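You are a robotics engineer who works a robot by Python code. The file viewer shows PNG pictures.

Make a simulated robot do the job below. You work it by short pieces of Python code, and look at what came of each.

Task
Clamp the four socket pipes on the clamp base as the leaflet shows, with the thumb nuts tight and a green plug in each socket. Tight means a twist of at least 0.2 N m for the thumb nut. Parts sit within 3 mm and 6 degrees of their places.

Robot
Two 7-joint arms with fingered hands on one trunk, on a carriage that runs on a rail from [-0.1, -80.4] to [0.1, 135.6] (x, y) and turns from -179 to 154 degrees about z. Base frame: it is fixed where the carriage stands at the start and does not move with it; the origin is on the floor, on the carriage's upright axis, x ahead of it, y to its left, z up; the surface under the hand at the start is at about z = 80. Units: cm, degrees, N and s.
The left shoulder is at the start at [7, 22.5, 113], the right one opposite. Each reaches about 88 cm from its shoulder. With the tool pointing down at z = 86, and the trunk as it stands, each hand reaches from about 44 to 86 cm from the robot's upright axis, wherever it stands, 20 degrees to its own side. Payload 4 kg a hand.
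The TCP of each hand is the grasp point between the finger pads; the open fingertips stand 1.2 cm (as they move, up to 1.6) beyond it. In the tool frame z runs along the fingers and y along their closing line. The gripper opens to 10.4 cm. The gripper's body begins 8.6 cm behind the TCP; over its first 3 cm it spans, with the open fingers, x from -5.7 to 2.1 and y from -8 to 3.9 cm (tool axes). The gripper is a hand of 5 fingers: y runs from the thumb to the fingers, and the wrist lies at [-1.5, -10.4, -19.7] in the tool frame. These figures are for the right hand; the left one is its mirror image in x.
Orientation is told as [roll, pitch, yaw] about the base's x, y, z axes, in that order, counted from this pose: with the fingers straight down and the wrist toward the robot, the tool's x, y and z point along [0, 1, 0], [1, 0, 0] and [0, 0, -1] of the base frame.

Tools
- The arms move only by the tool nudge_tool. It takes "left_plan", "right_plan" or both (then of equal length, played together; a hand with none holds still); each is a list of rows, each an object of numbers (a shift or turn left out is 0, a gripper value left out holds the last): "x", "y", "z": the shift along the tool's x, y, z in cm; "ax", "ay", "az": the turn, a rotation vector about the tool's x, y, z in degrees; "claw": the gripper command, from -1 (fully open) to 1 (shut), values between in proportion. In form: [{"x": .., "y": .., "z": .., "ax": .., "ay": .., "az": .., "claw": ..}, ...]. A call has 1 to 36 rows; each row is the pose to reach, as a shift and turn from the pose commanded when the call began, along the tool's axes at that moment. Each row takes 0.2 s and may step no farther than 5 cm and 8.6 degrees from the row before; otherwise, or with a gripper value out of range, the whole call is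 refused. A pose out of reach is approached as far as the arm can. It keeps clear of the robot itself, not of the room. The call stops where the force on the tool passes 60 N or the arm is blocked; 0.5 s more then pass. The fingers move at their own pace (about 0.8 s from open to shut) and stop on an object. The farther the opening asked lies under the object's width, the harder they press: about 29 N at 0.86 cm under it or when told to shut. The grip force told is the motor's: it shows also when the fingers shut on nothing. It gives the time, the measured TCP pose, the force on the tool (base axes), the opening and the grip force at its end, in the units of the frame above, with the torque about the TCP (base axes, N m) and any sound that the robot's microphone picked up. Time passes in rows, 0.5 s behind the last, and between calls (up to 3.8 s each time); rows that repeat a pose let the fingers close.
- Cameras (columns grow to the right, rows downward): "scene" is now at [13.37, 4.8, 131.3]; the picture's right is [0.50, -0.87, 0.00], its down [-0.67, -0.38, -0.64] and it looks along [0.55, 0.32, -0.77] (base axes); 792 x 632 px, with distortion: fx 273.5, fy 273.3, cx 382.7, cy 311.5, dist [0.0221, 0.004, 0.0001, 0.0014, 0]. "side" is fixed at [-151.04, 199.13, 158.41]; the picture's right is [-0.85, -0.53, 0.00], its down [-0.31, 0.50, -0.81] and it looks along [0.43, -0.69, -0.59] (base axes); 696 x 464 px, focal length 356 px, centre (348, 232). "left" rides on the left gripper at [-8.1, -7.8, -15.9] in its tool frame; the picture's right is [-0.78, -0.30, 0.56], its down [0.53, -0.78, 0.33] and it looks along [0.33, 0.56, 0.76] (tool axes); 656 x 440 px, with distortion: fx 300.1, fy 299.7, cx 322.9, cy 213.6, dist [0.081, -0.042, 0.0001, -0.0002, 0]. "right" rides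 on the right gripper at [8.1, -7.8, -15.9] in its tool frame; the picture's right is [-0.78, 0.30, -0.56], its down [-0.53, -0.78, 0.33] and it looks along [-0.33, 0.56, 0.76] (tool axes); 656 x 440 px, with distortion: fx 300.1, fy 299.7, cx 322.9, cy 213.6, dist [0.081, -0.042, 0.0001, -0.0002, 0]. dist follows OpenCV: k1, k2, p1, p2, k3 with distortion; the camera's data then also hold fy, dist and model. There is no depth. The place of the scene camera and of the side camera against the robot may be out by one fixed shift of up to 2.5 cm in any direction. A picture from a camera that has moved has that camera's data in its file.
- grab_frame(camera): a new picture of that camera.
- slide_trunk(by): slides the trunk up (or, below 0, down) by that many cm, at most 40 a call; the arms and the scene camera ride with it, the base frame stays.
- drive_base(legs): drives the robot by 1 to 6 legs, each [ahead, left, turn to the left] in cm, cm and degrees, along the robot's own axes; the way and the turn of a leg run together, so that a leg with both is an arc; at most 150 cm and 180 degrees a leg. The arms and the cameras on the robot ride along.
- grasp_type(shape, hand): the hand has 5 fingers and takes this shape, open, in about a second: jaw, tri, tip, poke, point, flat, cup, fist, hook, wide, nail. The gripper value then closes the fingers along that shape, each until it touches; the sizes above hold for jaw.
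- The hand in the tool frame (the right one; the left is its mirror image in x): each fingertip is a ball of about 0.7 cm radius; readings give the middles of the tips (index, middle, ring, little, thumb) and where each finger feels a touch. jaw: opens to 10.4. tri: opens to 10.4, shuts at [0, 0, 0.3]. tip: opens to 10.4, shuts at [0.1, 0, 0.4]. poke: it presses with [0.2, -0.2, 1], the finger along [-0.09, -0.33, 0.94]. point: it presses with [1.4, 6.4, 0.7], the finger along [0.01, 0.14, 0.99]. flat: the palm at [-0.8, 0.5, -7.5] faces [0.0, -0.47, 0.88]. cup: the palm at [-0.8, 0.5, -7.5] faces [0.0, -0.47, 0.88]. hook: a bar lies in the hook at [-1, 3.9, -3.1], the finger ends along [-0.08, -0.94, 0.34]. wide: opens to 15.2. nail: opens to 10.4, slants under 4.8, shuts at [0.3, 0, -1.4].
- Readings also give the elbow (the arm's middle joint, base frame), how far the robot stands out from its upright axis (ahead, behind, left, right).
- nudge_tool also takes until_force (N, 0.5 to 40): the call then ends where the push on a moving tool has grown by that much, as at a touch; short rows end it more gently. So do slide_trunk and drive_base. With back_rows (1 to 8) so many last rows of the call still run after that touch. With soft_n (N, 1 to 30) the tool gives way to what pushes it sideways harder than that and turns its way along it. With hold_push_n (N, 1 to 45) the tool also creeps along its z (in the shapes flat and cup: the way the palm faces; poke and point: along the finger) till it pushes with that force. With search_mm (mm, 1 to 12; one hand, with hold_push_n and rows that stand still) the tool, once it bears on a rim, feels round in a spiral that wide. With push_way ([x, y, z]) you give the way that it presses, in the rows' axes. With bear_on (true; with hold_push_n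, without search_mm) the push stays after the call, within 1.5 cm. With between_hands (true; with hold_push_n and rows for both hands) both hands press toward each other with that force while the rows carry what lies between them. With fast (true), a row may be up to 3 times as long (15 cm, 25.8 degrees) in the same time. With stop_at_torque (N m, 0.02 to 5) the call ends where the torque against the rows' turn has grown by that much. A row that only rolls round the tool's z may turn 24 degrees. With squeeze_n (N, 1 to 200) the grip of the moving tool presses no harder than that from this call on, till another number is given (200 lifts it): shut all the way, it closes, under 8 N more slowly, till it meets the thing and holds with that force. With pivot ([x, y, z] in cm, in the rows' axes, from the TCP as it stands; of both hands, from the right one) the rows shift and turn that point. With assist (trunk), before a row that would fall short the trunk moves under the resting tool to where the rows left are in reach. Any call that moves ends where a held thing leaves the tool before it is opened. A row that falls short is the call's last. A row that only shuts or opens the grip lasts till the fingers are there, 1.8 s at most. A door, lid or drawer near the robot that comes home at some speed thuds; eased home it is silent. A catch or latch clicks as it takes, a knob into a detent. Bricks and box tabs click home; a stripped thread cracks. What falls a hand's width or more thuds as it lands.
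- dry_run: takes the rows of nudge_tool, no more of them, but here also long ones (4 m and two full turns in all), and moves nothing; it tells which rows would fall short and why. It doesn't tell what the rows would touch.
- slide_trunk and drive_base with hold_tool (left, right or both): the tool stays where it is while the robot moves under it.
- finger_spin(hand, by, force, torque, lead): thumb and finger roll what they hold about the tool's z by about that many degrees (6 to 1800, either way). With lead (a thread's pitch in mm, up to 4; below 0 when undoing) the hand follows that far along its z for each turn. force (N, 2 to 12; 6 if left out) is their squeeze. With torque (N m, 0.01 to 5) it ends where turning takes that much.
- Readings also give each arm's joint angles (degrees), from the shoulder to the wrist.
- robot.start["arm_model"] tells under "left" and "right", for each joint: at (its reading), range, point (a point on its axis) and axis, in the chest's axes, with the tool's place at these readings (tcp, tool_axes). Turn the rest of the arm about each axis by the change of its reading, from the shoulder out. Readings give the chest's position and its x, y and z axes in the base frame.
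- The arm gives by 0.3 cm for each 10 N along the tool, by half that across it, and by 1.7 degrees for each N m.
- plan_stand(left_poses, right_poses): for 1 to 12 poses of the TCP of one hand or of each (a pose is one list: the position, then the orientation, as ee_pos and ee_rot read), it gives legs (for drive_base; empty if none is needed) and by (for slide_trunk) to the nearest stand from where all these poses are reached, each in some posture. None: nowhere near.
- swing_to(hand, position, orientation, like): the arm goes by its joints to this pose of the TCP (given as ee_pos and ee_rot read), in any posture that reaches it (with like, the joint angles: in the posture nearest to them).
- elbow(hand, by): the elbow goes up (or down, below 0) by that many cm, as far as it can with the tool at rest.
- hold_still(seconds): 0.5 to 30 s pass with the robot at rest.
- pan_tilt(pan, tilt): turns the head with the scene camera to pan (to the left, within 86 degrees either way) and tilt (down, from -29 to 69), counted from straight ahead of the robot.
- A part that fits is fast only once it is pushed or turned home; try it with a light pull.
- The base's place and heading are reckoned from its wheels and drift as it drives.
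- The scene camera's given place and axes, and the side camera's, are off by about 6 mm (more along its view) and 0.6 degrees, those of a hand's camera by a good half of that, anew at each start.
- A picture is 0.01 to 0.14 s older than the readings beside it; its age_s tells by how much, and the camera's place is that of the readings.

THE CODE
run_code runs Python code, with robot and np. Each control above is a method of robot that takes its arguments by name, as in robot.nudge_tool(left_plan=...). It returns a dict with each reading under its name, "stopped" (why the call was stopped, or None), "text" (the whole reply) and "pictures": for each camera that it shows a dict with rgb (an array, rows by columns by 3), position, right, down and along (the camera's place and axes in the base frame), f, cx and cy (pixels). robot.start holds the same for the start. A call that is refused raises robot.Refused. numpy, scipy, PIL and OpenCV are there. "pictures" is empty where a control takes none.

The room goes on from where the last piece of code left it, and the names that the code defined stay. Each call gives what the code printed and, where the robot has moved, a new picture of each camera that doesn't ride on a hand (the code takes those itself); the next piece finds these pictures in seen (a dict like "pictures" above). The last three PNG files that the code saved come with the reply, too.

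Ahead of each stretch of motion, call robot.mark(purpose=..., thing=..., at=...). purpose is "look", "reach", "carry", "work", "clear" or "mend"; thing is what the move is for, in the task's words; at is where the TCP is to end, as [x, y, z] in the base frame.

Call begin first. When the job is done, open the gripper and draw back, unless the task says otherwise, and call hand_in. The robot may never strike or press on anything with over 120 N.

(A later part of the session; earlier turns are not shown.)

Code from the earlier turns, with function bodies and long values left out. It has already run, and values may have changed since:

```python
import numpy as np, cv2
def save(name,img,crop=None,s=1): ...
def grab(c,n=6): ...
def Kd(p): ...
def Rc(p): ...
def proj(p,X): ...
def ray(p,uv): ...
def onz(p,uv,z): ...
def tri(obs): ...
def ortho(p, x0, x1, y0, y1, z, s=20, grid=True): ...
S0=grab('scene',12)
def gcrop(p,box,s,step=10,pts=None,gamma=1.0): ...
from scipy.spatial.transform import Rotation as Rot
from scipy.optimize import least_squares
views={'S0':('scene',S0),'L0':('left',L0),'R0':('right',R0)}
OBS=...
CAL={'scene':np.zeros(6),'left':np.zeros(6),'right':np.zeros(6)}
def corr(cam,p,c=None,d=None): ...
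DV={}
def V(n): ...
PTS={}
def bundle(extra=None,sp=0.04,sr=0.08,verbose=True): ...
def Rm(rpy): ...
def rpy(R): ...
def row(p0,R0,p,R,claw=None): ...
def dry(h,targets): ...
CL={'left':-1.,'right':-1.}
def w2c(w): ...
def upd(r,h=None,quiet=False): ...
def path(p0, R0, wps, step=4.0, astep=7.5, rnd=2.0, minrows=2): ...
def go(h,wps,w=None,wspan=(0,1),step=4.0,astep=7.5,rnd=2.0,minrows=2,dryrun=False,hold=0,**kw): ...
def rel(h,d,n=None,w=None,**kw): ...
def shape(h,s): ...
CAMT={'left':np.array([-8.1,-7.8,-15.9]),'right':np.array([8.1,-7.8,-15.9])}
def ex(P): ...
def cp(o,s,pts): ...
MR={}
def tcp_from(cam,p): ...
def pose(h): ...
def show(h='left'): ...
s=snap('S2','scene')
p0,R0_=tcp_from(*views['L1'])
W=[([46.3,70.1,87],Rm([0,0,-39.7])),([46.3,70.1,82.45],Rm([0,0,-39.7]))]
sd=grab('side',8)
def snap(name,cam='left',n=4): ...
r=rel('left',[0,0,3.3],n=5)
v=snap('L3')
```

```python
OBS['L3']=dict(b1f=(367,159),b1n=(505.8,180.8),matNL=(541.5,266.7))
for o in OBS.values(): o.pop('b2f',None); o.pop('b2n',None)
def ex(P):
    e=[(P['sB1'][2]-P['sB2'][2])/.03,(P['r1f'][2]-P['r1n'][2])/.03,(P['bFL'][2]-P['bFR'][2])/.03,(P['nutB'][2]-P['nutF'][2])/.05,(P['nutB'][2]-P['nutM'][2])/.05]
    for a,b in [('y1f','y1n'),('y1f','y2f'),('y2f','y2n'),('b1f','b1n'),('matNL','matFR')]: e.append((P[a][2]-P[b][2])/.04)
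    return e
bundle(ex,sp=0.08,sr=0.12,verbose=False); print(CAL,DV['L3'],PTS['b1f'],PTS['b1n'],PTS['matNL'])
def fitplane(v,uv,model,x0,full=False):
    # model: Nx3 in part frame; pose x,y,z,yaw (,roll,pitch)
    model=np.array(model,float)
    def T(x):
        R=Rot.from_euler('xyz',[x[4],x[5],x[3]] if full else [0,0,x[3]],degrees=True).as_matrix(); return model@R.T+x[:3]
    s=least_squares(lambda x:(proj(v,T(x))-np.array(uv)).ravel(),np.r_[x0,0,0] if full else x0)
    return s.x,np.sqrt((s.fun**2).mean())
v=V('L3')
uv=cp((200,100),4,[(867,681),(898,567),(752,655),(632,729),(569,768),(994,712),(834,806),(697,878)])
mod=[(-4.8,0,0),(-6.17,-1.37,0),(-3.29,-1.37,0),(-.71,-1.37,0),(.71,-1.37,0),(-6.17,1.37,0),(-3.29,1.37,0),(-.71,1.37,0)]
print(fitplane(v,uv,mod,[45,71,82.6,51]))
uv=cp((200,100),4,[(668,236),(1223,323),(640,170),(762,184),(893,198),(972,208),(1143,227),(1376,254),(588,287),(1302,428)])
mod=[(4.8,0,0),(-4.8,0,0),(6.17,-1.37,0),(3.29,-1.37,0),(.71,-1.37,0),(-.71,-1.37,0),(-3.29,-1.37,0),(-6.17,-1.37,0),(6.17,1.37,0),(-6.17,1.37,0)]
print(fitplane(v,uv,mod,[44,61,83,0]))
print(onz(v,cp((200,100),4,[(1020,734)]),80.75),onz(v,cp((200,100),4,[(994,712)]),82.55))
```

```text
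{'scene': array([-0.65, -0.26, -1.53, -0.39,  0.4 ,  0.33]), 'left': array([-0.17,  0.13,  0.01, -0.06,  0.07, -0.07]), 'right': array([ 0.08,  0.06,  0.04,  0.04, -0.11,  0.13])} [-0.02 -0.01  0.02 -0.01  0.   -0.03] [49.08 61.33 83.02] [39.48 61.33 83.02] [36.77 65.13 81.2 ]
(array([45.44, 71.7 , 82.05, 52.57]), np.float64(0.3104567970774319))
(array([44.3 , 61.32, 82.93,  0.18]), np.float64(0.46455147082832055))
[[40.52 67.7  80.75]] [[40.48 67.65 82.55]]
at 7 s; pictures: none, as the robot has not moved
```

```python
robot.mark(purpose='reach',thing='black saddle',at=[45.35,71.68,81.9])
r=go('left',[[45.35,71.68,84.6,0,0,-37.5],[45.35,71.68,81.9,0,0,-37.5]],step=0.8,rnd=0.4,until_force=5)
show(); print(r.get('left_touch'))
v=snap('L4')
save('a.png',gcrop(v,(200,100,560,400),4,step=20,gamma=0.7))
```

```text
t 9.4 stop: None | pos [45.27, 71.72, 81.94] rot [-0.4, -0.1, -37.7] F [0.8, -0.4, -0.5] T [-0.01, -0.02, -0.03] w 5.3 grip 0.0
settled [45.34 71.69 81.97] [ -0.35   0.15 -37.62]
None
at 9 s; pictures: scene, side, a.png
```

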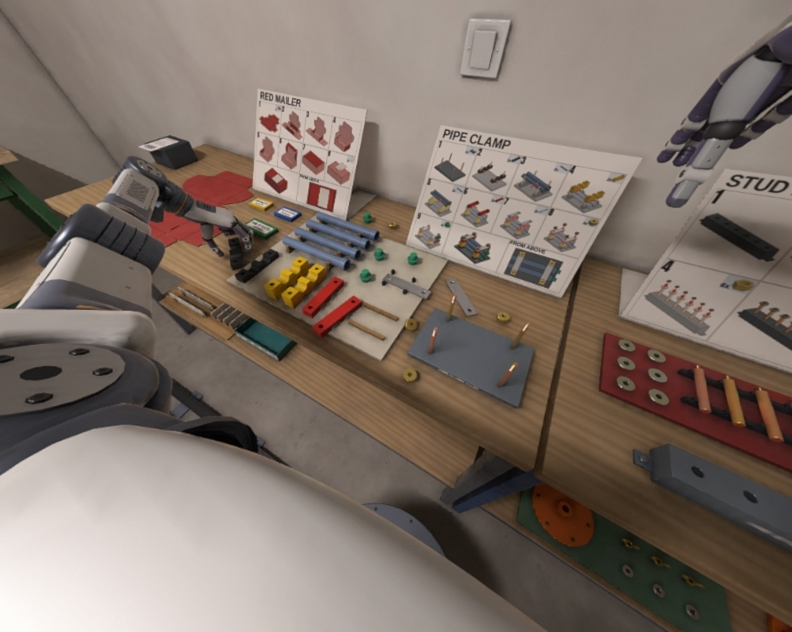

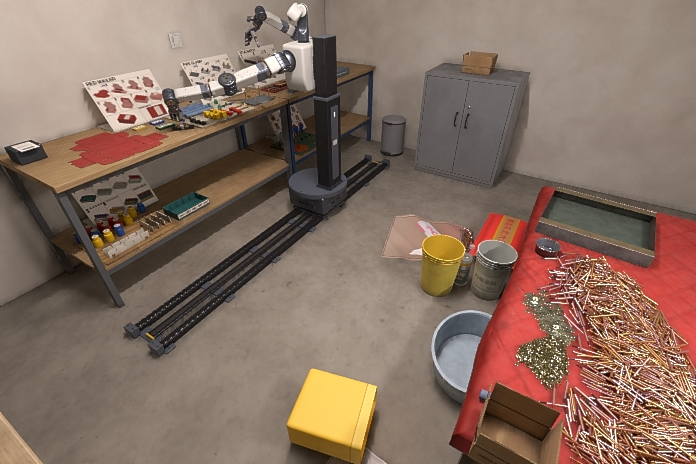

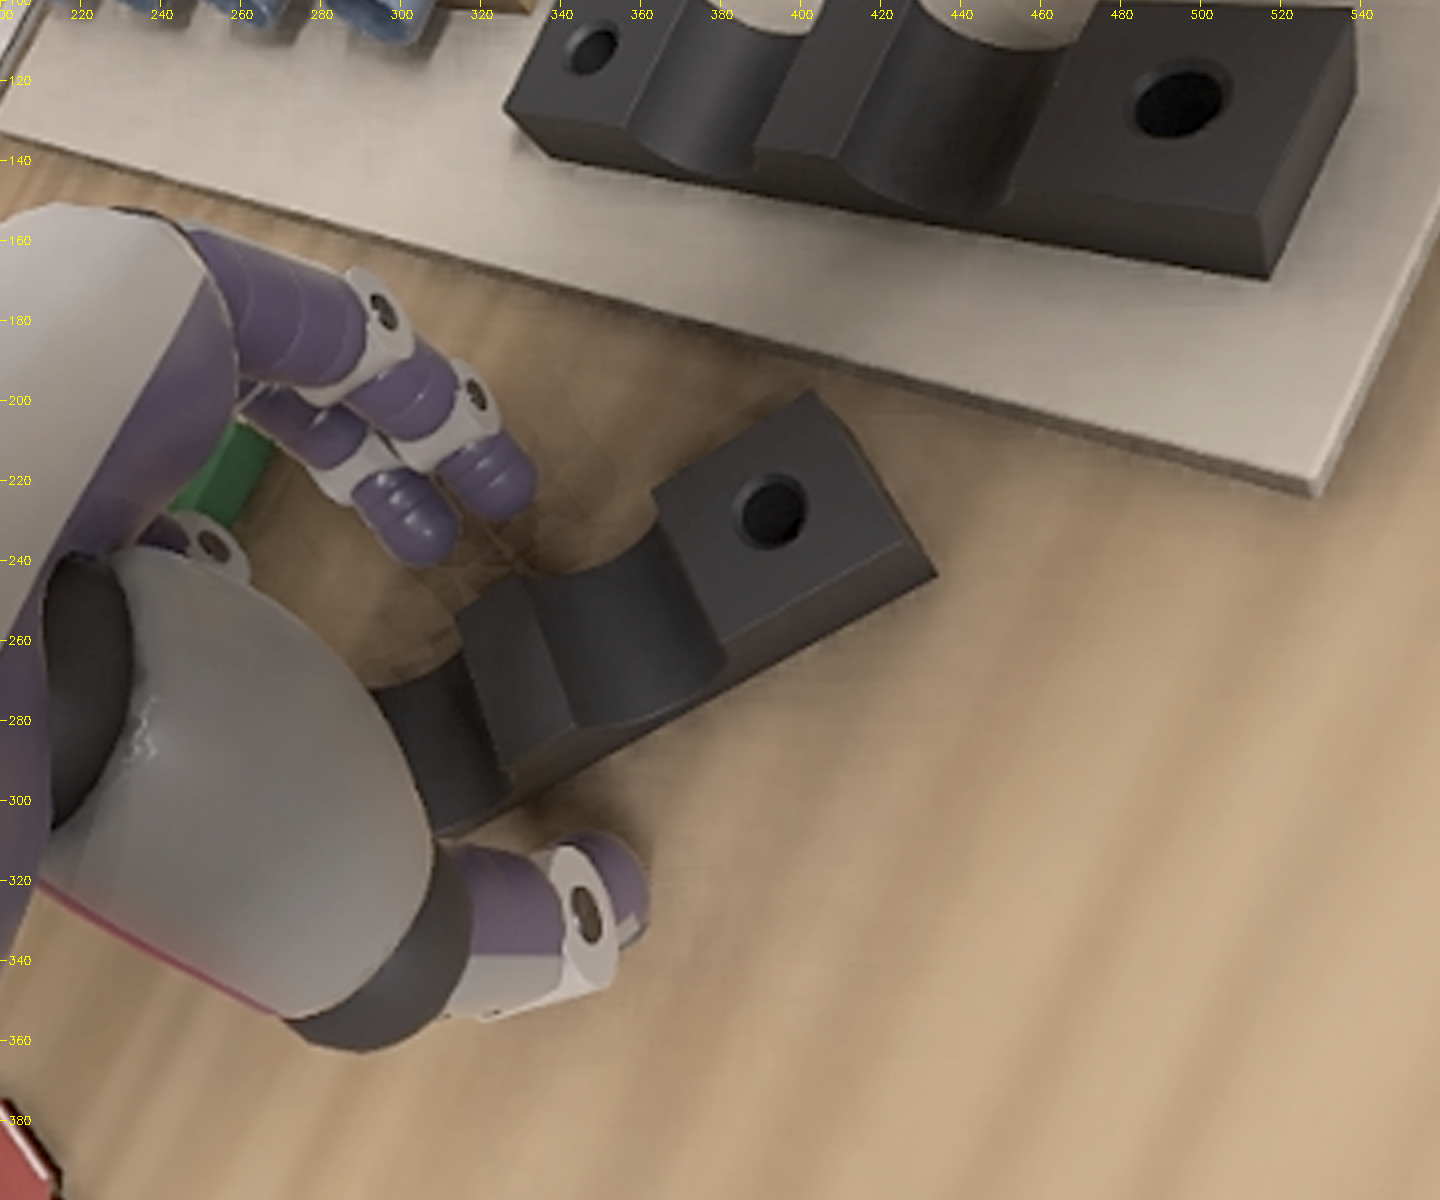

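```python
def grip(h,w,sq=None,**kw):
    if sq: kw['squeeze_n']=sq
    r=robot.nudge_tool(**{h+'_plan':[dict(claw=w2c(w))]},**kw); CL[h]=w2c(w); upd(r,h)
    print(r[h+'_fingertips'],r.get(h+'_touch')); return r
OBS['L4']=dict(zip(['b1f','b1n','matNL','b2n'],cp((200,100),4,[(590,48),(1181,99),(1319,478),(770,511)])))
OBS['L3']['b2n']=cp((200,100),4,[(867,681)])[0]; PTS.pop('b2n',None)
bundle(ex,sp=0.08,sr=0.12,verbose=False); print(CAL,DV['L4'],PTS['b1f'],PTS['b1n'],PTS['matNL'],PTS['b2n'])
r=grip('left',0,12)
v=snap('L5')
save('a.png',gcrop(v,(260,170,480,350),7,step=10,gamma=0.6))
```

```text
{'scene': array([-0.65, -0.26, -1.55, -0.41,  0.4 ,  0.35]), 'left': array([-0.18,  0.13,  0.02, -0.07,  0.06, -0.04]), 'right': array([ 0.09,  0.06,  0.03,  0.02, -0.1 ,  0.14])} [ 0.02  0.    0.   -0.   -0.01 -0.05] [49.1  61.33 82.98] [39.47 61.33 82.98] [36.77 65.12 81.25] [42.41 67.93 82.38]
t 11.1 stop: None | pos [45.29, 71.7, 81.96] rot [-0.3, 0.1, -37.7] F [0.1, 0.2, 0.4] T [-0.01, 0.05, -0.05] w 2.38 grip 10.4
[[-0.87, 1.76, 0.45], [0.91, 1.82, 0.41], [2.54, -0.71, -5.51], [3.57, -0.83, -6.2], [0.02, -2.23, 0.31]] [[-0.63, 1.12, 0.44], [0.72, 1.25, 0.39], None, None, [-0.03, -1.6, 0.37]]
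at 11 s; pictures: scene, side, a.png
```

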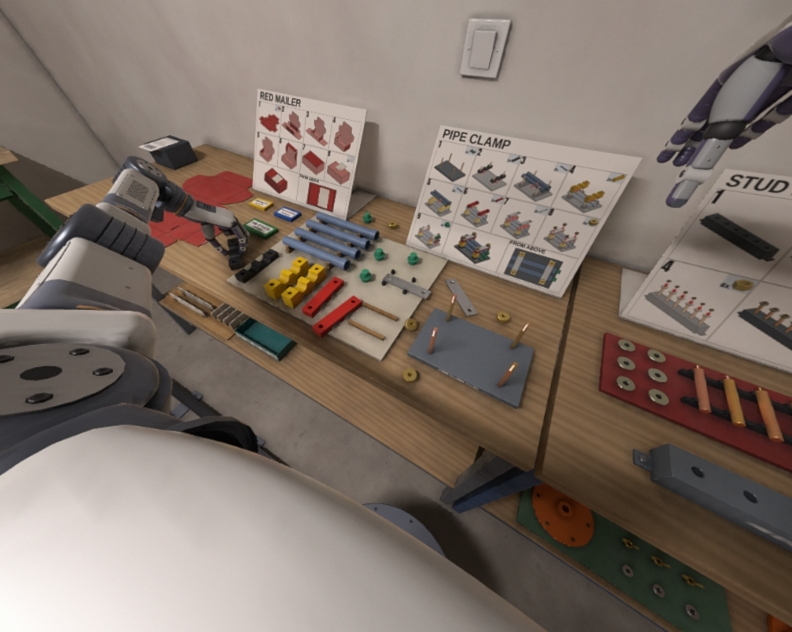

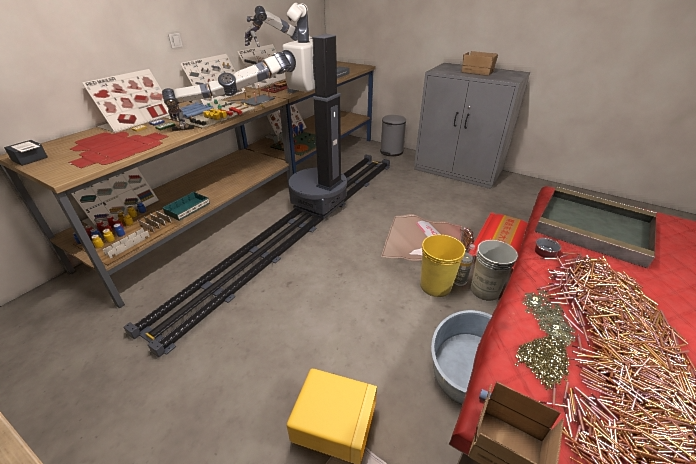

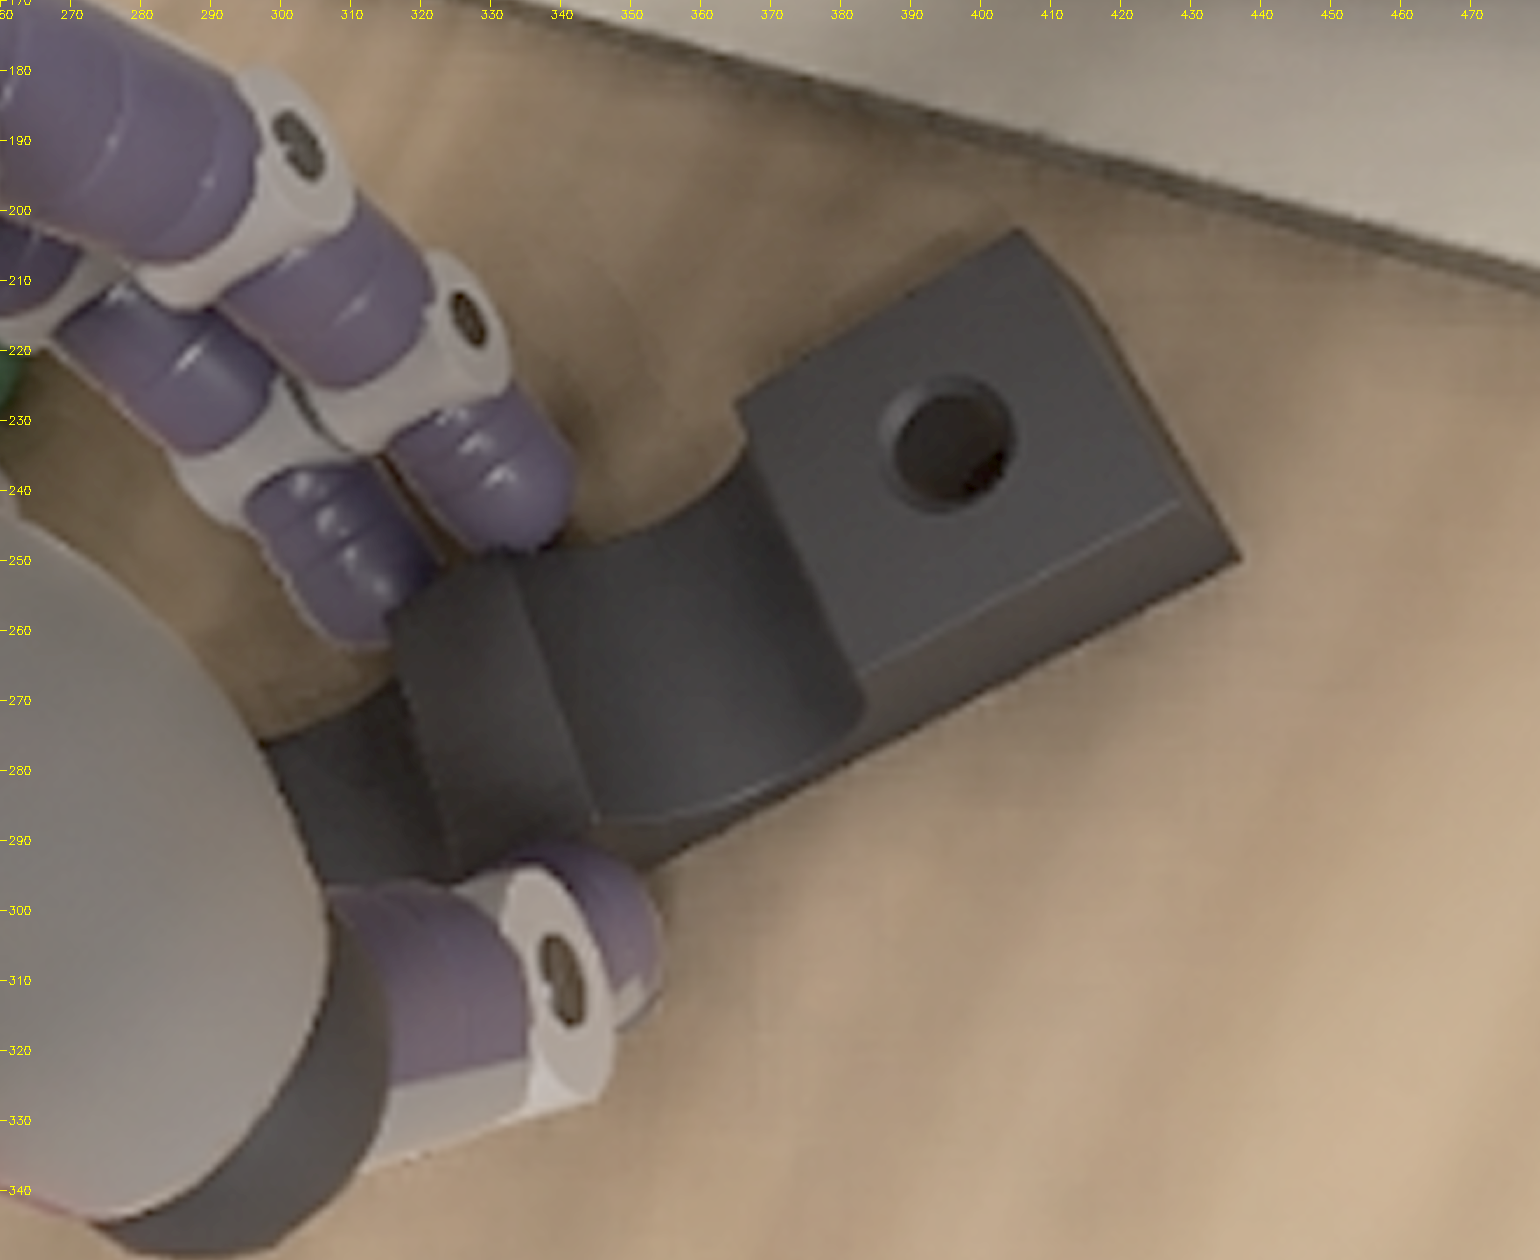

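```python
s=V('S0')
for nm,b,t in [('FL',(883,668),(922,513)),('NL',(778,860),(810,710)),('FR',(1268,830),(1362,682)),('NR',(1190,1058),(1292,920))]:
    B=onz(s,cp((300,210),6,[b]),81.5)[0]
    zs=np.arange(86,94,.05); e=[np.linalg.norm(proj(s,[B[0],B[1],z])[0]-cp((300,210),6,[t])[0]) for z in zs]
    print(nm,B,zs[np.argmin(e)],min(e))
p,R=pose('left')
pts=go('left',[[p[0],p[1],89,0,0,-37.6],[46,60,96,0,0,-45],[48,14,98,0,0,-90]],rnd=3,dryrun=True)
for q in pts: print(q[0],rpy(q[1]))
```

```text
FL [52.59 11.33 81.5 ] 89.79999999999978 0.9586416854636305
NL [42.99 11.29 81.5 ] 89.99999999999977 0.7654114248613962
FR [52.6  -2.64 81.5 ] 89.69999999999979 0.5839548356049283
NR [42.93 -2.61 81.5 ] 90.09999999999977 0.09703362673210691
19 rows every row is in reach
left fingertips at the last pose, as now bent (base frame): [[47.3, 12.2, 97.3], [49.1, 12.2, 97.3], [50.6, 14.7, 103.2], [51.7, 14.8, 103.9], [48.2, 16.3, 97.4]]
[45.37 71.64 83.33] [ -0.26   0.16 -37.66]
[45.38 71.41 86.11] [ -0.13   0.08 -37.63]
[45.45 70.08 89.23] [  0.     0.   -38.22]
[45.6  67.32 91.55] [  0.     0.   -40.32]
[45.78 64.04 93.53] [  0.     0.   -42.43]
[45.96 60.61 95.18] [  0.     0.   -44.54]
[46.13 56.94 96.02] [  0.     0.   -47.96]
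[46.3  53.1  96.29] [  0.     0.   -51.74]
[46.47 49.23 96.47] [  0.     0.   -55.53]
[46.64 45.36 96.64] [  0.     0.   -59.32]
[46.8  41.49 96.8 ] [  0.     0.   -63.11]
[46.97 37.62 96.97] [  0.    0.  -66.9]
[47.14 33.75 97.14] [  0.     0.   -70.68]
[47.31 29.87 97.31] [  0.     0.   -74.47]
[47.48 26.   97.48] [  0.     0.   -78.26]
[47.65 22.13 97.65] [  0.     0.   -82.05]
[47.81 18.26 97.81] [  0.     0.   -85.83]
[47.94 15.36 97.94] [  0.     0.   -88.67]
[48. 14. 98.] [  0.   0. -90.]
at 11 s; pictures: scene, side
```

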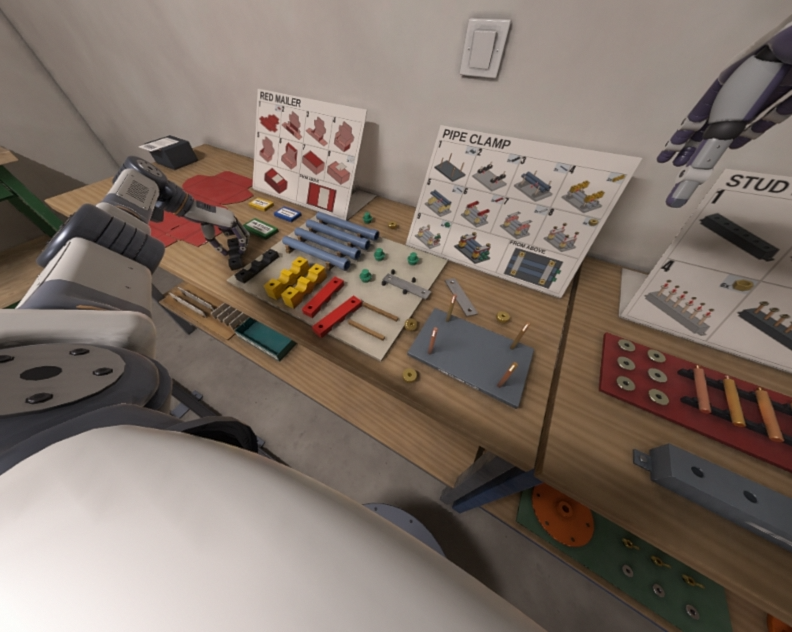

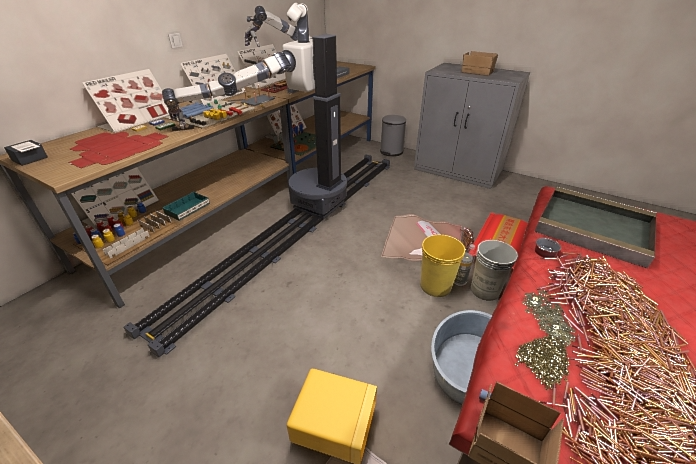

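```python
robot.mark(purpose='carry',thing='black saddle',at=[47.8,-2.6,83.2])
r=go('left',[[p[0],p[1],89,0,0,-37.6],[46,60,96,0,0,-45],[47.8,20,97,0,0,-90]],rnd=3)
print(r['left_joint angles'],r['left_fingertips'],r.get('left_touch'))
v=snap('L6',n=6); show()
save('a.png',gcrop(v,(0,0,656,440),2.3,step=20,gamma=0.8))
```

```text
t 14.9 stop: None | pos [48.12, 19.9, 96.76] rot [0.0, 0.2, -90.0] F [0.1, 0.7, -0.3] T [-0.02, 0.01, 0.0] w 2.14 grip 11.7
[54.6, 47.9, -34.6, 104.8, 99.2, -94.4, -41.0] [[-0.81, 1.7, 0.42], [0.91, 1.81, 0.34], [2.53, -0.38, -6.59], [3.71, -0.5, -6.95], [0.06, -2.03, 0.26]] [[-0.69, 1.3, 0.41], [0.62, 1.45, 0.3], None, None, [0.06, -1.56, 0.3]]
settled [48.17 19.92 97.02] [  0.07   0.14 -90.2 ]
at 15 s; pictures: scene, side, a.png
```

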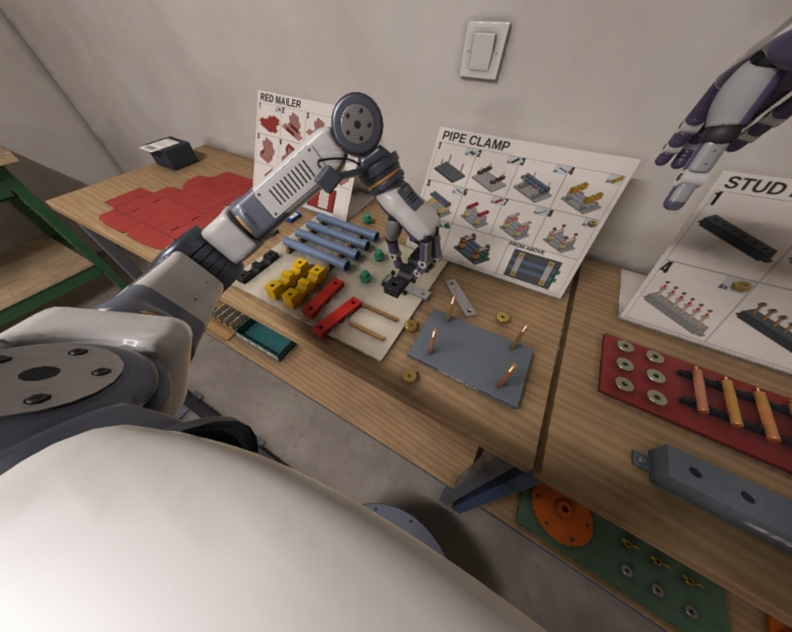

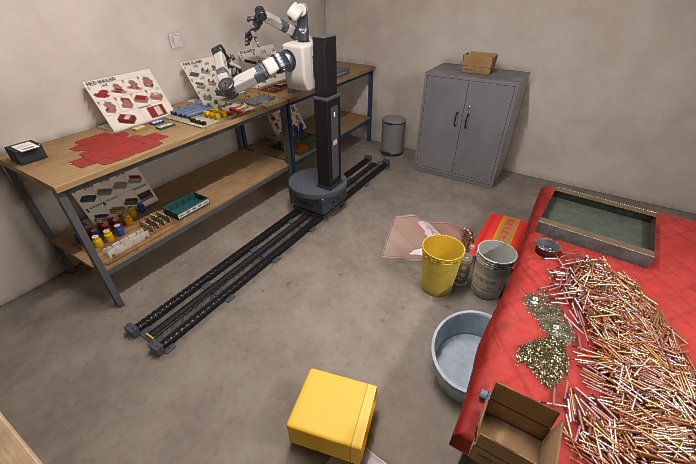

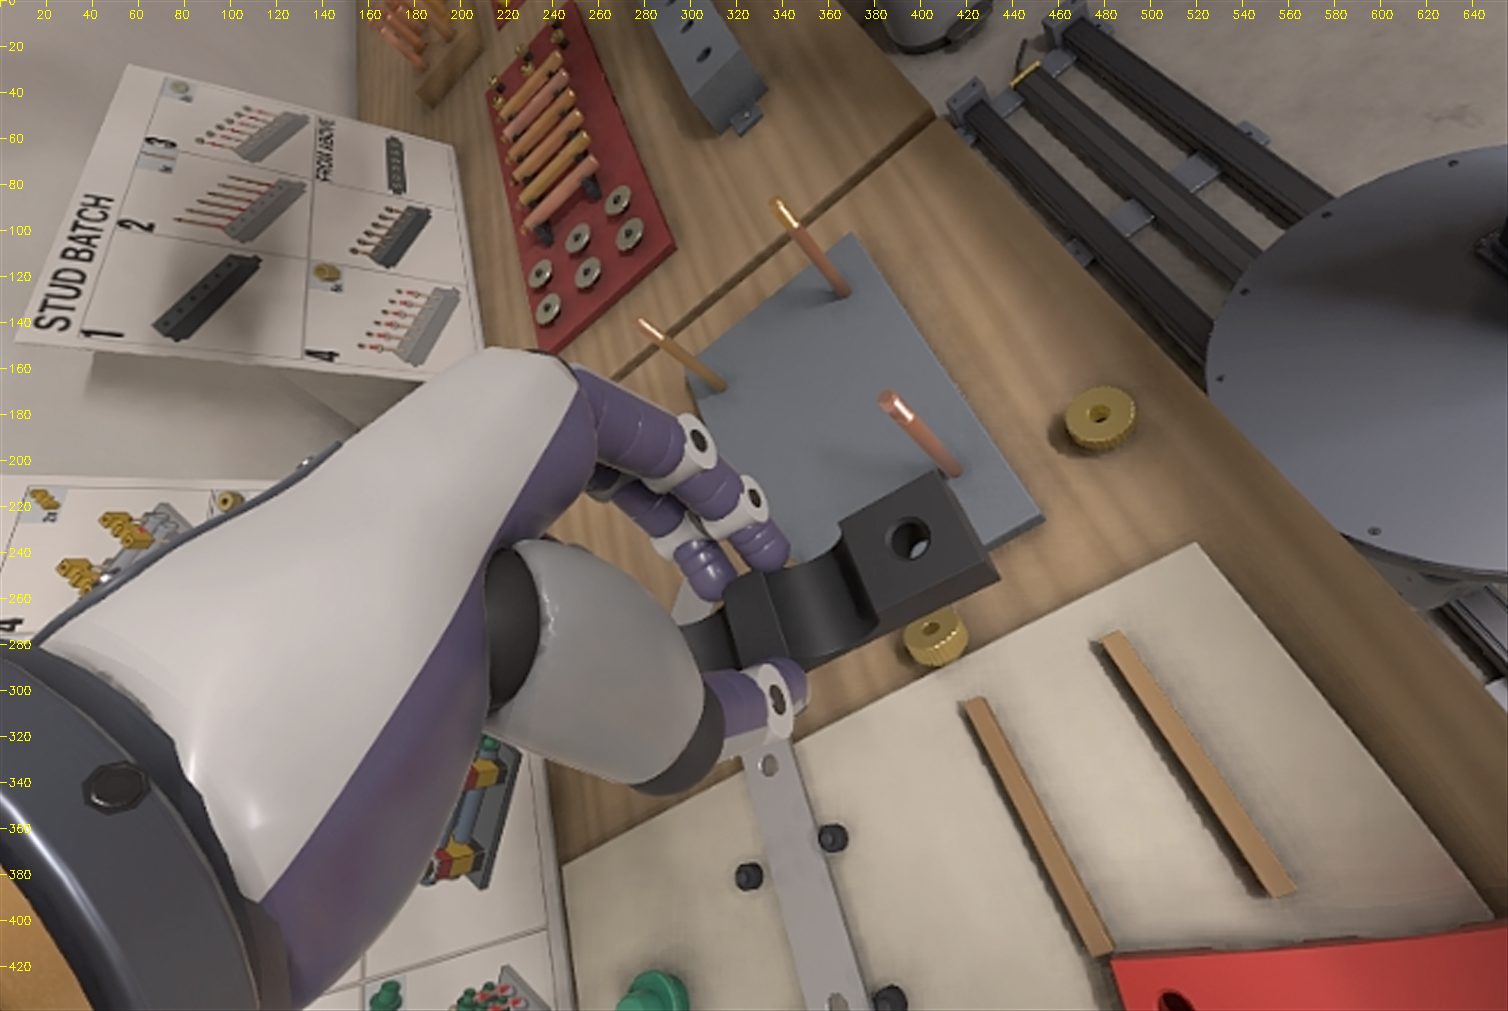

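```python
save('a.png',gcrop(V('L6'),(270,75,510,235),6.3,gamma=0.8))
save('b.png',gcrop(V('L6'),(290,190,460,320),9,gamma=0.55))
save('c.png',gcrop(V('L6'),(290,220,656,440),4.2,gamma=0.8))
```

```text
at 15 s; pictures: a.png, b.png, c.png
```

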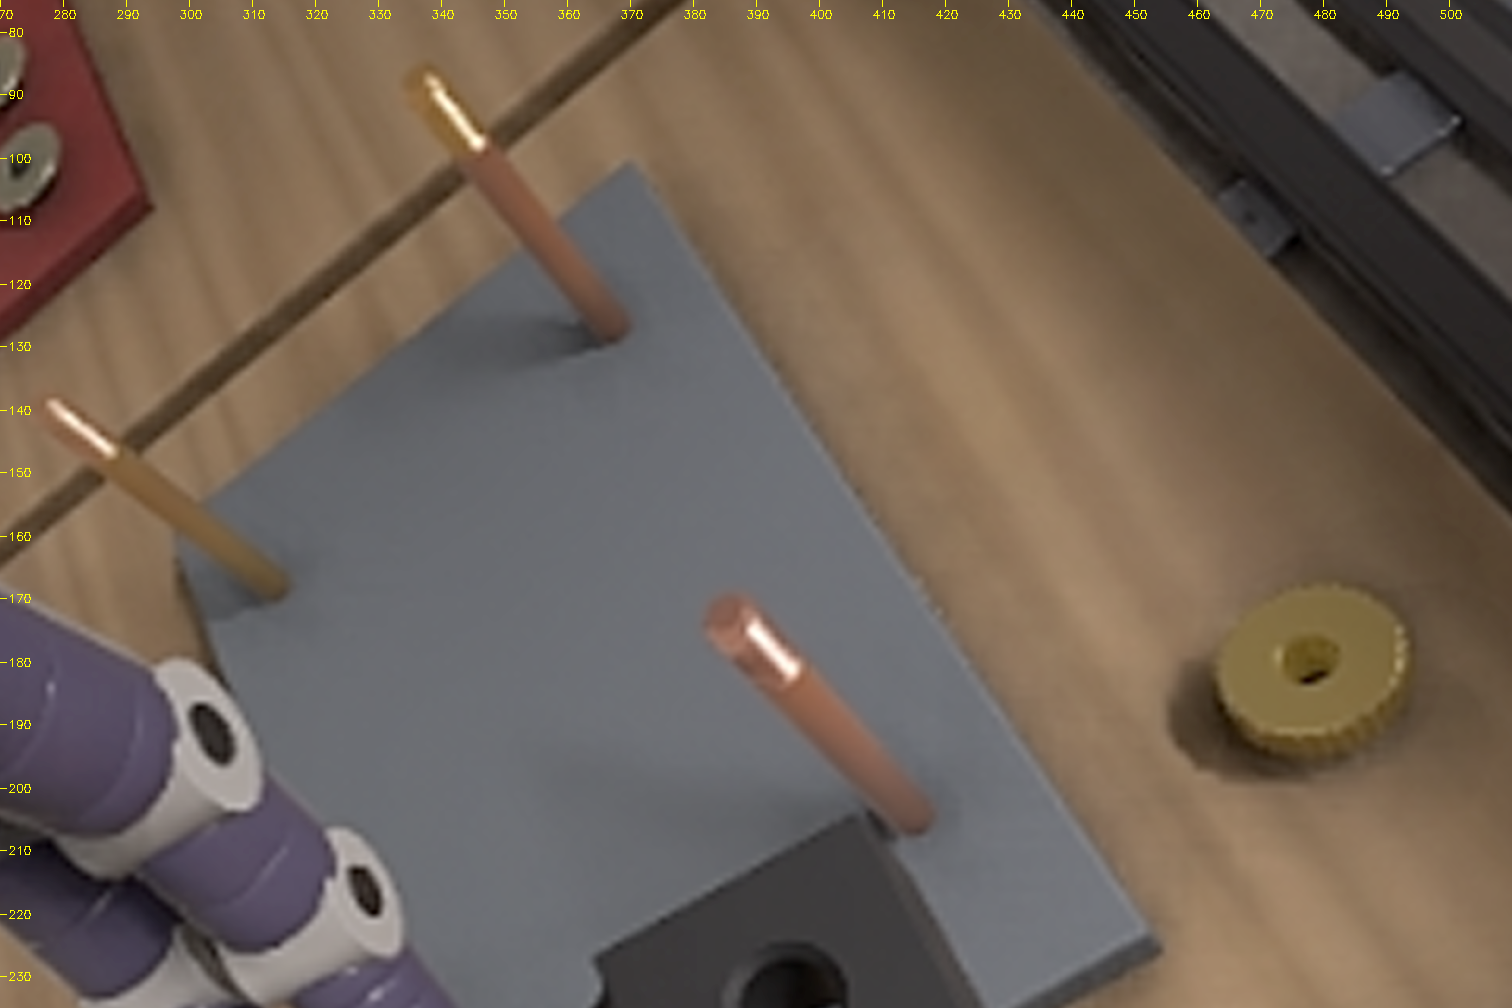

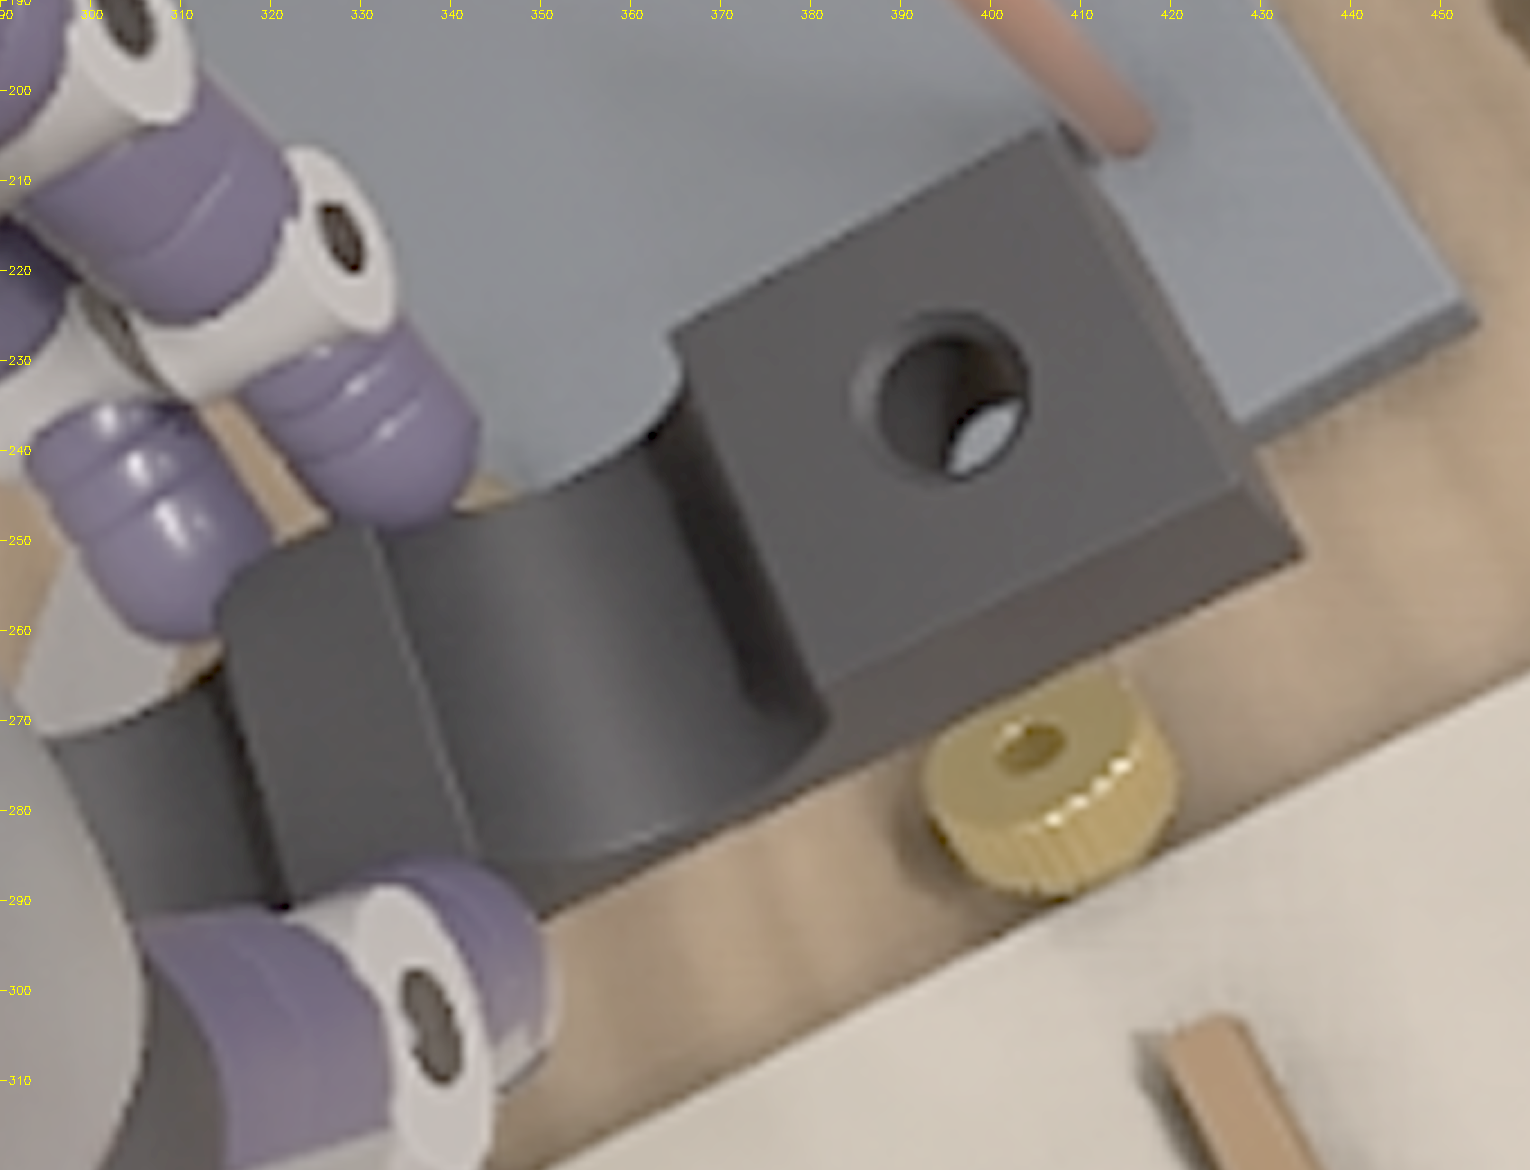

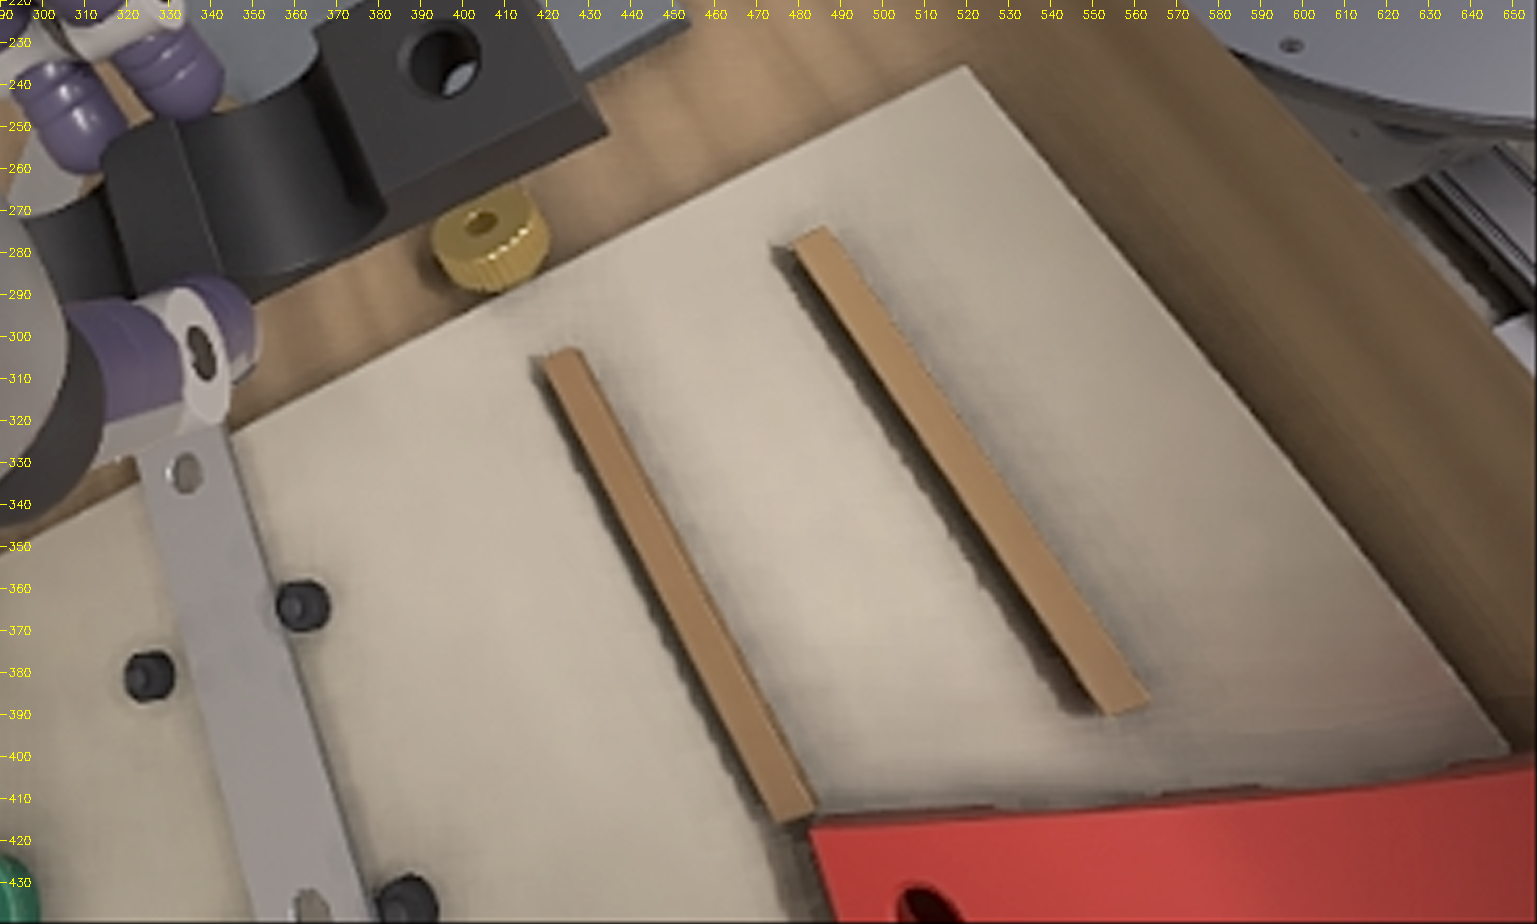

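```python
def D(o,s,**k): return {n:(o[0]+p[0]/s,o[1]+p[1]/s) for n,p in k.items()}
OBS['L6']={**D((270,75),6.3,tNR=(421,81),gNR=(609,321),tFR=(52,413),gFR=(270,581),tNL=(727,622),gNL=(911,811),bNR=(631,161),bNL=(1148,931),nutN=(1311,658)),**D((290,190),9,nutM=(1031,749)),**D((290,220),4.2,matNR=(965,66),sA2=(185,472))}
OBS['S0'].update(D((300,210),6,tNL=(810,714),gNL=(778,857),tNR=(1287,927),gNR=(1192,1053),tFR=(1359,686),gFR=(1270,826),tFL=(922,517),gFL=(884,663),nutN=(654,988),matNR=(480,905),bNL=(643,853),bNR=(1303,1176)))
OBS['R0'].update(D((0,120),4,tFR=(571,852),gNR=(319,1203),gFL=(57,661)))
def ex(P):
    e=[]
    for a,b in [('sB1','sB2'),('r1f','r1n'),('bFL','bFR'),('bFL','bNL'),('bNL','bNR'),('nutB','nutF'),('nutN','nutF'),('y1f','y1n'),('y1f','y2f'),('y2f','y2n'),('b1f','b1n'),('matNL','matFR'),('matNL','matNR'),('tNL','tNR'),('tNR','tFR'),('gNL','bNL'),('gNR','bNR'),('gFR','bFR'),('gFL','bFL')]: e.append((P[a][2]-P[b][2])/.04)
    for k in ['NL','NR','FR']: e+=list((P['t'+k]-P['g'+k])[:2]/.03)
    return e
bundle(ex,sp=0.08,sr=0.12)
print({k:np.round(v,2) for k,v in DV.items()})
def tcpv(n): return tcp_from(*views[n])
def toolcam(cam='left'):
    # corrected camera expressed in the tool frame
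    p=dict(views['L0' if cam=='left' else 'R0'][1]); p['position']=CAMT[cam]; p['right'],p['down'],p['along']=MR[cam]
    return corr(cam,p)
def fit6(v,uv,model,t0,R0_,prior=None):
    model=np.array(model,float)
    def f(x):
        R=Rot.from_rotvec(np.radians(x[3:])).as_matrix()@R0_
        e=(proj(v,model@R.T+x[:3])-np.array(uv)).ravel()/.4
        if prior is not None: e=np.r_[e,(x-np.r_[t0,0,0,0])/np.array(prior)]
        return e
    s=least_squares(f,np.r_[t0,0,0,0],loss='soft_l1'); return s.x,np.round(s.fun[:2*len(model)]*.4,1)
# saddle in the tool frame: x along the length, z down, origin at the top's middle
uv=cp((290,190),9,[(941,396),(1043,129),(1242,478),(669,334),(818,688),(477,858),(1306,553)])
mod=[(-4.8,0,0),(-6.17,1.37,0),(-6.17,-1.37,0),(-3.29,1.37,0),(-3.29,-1.37,0),(-.71,-1.37,0),(-6.17,-1.37,1.8)]
print(fit6(toolcam(),uv,mod,[0,-.1,-.35],np.eye(3),[1,1,.15,3,2,5]))
uv=cp((260,170),7,[(947,443),(1019,229),(1184,500),(736,403),(857,670),(598,822),(1243,559)])
print(fit6(toolcam(),uv,mod,[0,-.1,-.35],np.eye(3),[1,1,.15,3,2,5]))
```

```text
S0 rms 0.26 []
L0 rms 0.16 []
R0 rms 0.19 []
L1 rms 0.13 []
L3 rms 0.12 []
L4 rms 0.21 []
L6 rms 0.33 []
{'scene': [-0.45, -0.26, -1.49, -0.23, 0.38, 0.35], 'left': [-0.15, 0.01, 0.15, 0.04, -0.08, -0.03], 'right': [0.22, 0.0, 0.05, 0.08, -0.08, 0.31]}
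aBL [74.45  2.74 82.91]
aBR [74.41 -4.07 82.92]
aTL [76.8   2.72 86.91]
b1f [49.14 61.21 82.88]
b1n [39.52 61.19 82.87]
b2n [42.46 67.8  82.27]
bFL [54.57 15.23 81.85]
bFR [54.54 -6.59 81.87]
bNL [40.81 15.25 81.84]
bNR [40.76 -6.4  81.85]
gFL [52.54 11.29 81.85]
gFR [52.45 -2.66 81.92]
gNL [42.96 11.22 81.84]
gNR [42.93 -2.69 81.87]
matFR [72.56 19.05 81.13]
matNL [36.81 64.98 81.13]
matNR [36.76 19.13 81.12]
nutB [59.99  1.06 81.8 ]
nutF [79.63 40.32 81.79]
nutM [47.41 17.57 82.16]
nutN [36.51 12.6  81.79]
pF [78.43 48.67 83.09]
pM [63.89 35.38 83.92]
r1f [48.99 39.24 82.98]
r1n [39.46 39.25 82.97]
r2f [45.73 31.84 83.04]
r2n [36.42 33.79 82.98]
sA1 [57.91 29.11 82.19]
sA2 [57.66 19.56 81.96]
sB1 [65.39 15.02 81.  ]
sB2 [58.79  8.14 80.99]
tFR [52.44 -2.63 89.77]
tNL [42.99 11.24 89.82]
tNR [42.91 -2.7  89.81]
y1f [49.04 50.25 84.8 ]
y1n [39.45 50.23 84.8 ]
y2f [49.01 44.79 84.79]
y2n [39.44 44.72 84.81]
yc1 [50.45 51.57 84.77]
yc2 [50.45 48.8  84.76]
yc3 [38.13 51.61 84.8 ]
yc4 [38.12 48.9  84.86]
{'S0': array([-0.  , -0.  , -0.  ,  0.01, -0.01,  0.03]), 'L0': array([-0.01,  0.02,  0.  ,  0.  ,  0.01, -0.01]), 'R0': array([ 0.01, -0.02,  0.01, -0.04,  0.02,  0.02]), 'L1': array([ 0.04,  0.01, -0.  , -0.03, -0.06, -0.01]), 'L3': array([-0.03, -0.01,  0.02, -0.02,  0.  ,  0.  ]), 'L4': array([ 0.01,  0.  ,  0.02, -0.  , -0.01, -0.06]), 'L6': array([-0.02, -0.  , -0.04,  0.11,  0.01,  0.06])}
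(array([ 0.1 ,  0.01, -0.11, -0.4 ,  3.59,  1.5 ]), array([ 0.1, -0. , -0. , -0.4, -0.1,  0.1, -0.5,  0. ,  0.1, -0.1,  0.1,
        0. ,  0.1,  0.4]))
(array([ 0.02, -0.19, -0.11,  0.36,  1.47, -0.1 ]), array([ 0.1,  0. ,  0.1, -0.2, -0.1, -0.2, -0.7,  0.1,  0.2,  0.8, -0. ,
       -0.3,  0.1,  0.2]))
at 15 s; pictures: none, as the robot has not moved
```

```python
c=(PTS['b1f']+PTS['b1n'])/2
print(onz(V('L1'),cp((330,180),7,[(399,124),(578,162),(765,202),(876,226),(1100,270),(1394,328),(334,290)]),c[2])-c)
print(onz(V('L3'),cp((200,100),4,[(640,170),(762,184),(893,198),(972,208),(1143,227),(1376,254),(588,287),(1302,428)]),c[2])-c)
print(onz(V('L4'),cp((200,100),4,[(503,107),(1260,212),(1354,8)]),c[2])-c)
for z in [81.0,81.13,81.3]: print(z,onz(V('L4'),cp((200,100),4,[(1269,280),(548,157)]),z)-c,onz(V('L3'),cp((200,100),4,[(1312,477),(628,325)]),z)-c)
s=snap('S6','scene',8)
save('a.png',gcrop(s,(370,235,460,315),14,gamma=0.55))
save('b.png',gcrop(V('L6'),(290,190,460,320),9,gamma=0.35))
```

```text
[[ 6.15 -1.39  0.  ]
 [ 3.3  -1.37  0.  ]
 [ 0.67 -1.35  0.  ]
 [-0.74 -1.34  0.  ]
 [-3.3  -1.36  0.  ]
 [-6.19 -1.39  0.  ]
 [ 6.16  1.32  0.  ]]
[[ 6.13 -1.29  0.  ]
 [ 3.28 -1.31  0.  ]
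 [ 0.68 -1.34  0.  ]
 [-0.71 -1.33  0.  ]
 [-3.31 -1.34  0.  ]
 [-6.19 -1.33  0.  ]
 [ 6.12  1.37  0.  ]
 [-6.14  1.28  0.  ]]
[[ 6.16  1.36  0.  ]
 [-6.17  1.37  0.  ]
 [-6.17 -1.35  0.  ]]
81.0 [[-6.15  1.33 -1.87]
 [ 6.36  1.32 -1.87]] [[-6.18  1.33 -1.87]
 [ 6.21  1.38 -1.87]]
81.13 [[-6.17  1.39 -1.74]
 [ 6.24  1.38 -1.74]] [[-6.2   1.37 -1.74]
 [ 6.12  1.42 -1.74]]
81.3 [[-6.21  1.47 -1.57]
 [ 6.08  1.46 -1.57]] [[-6.22  1.42 -1.57]
 [ 5.99  1.47 -1.57]]
at 15 s; pictures: a.png, b.png
```

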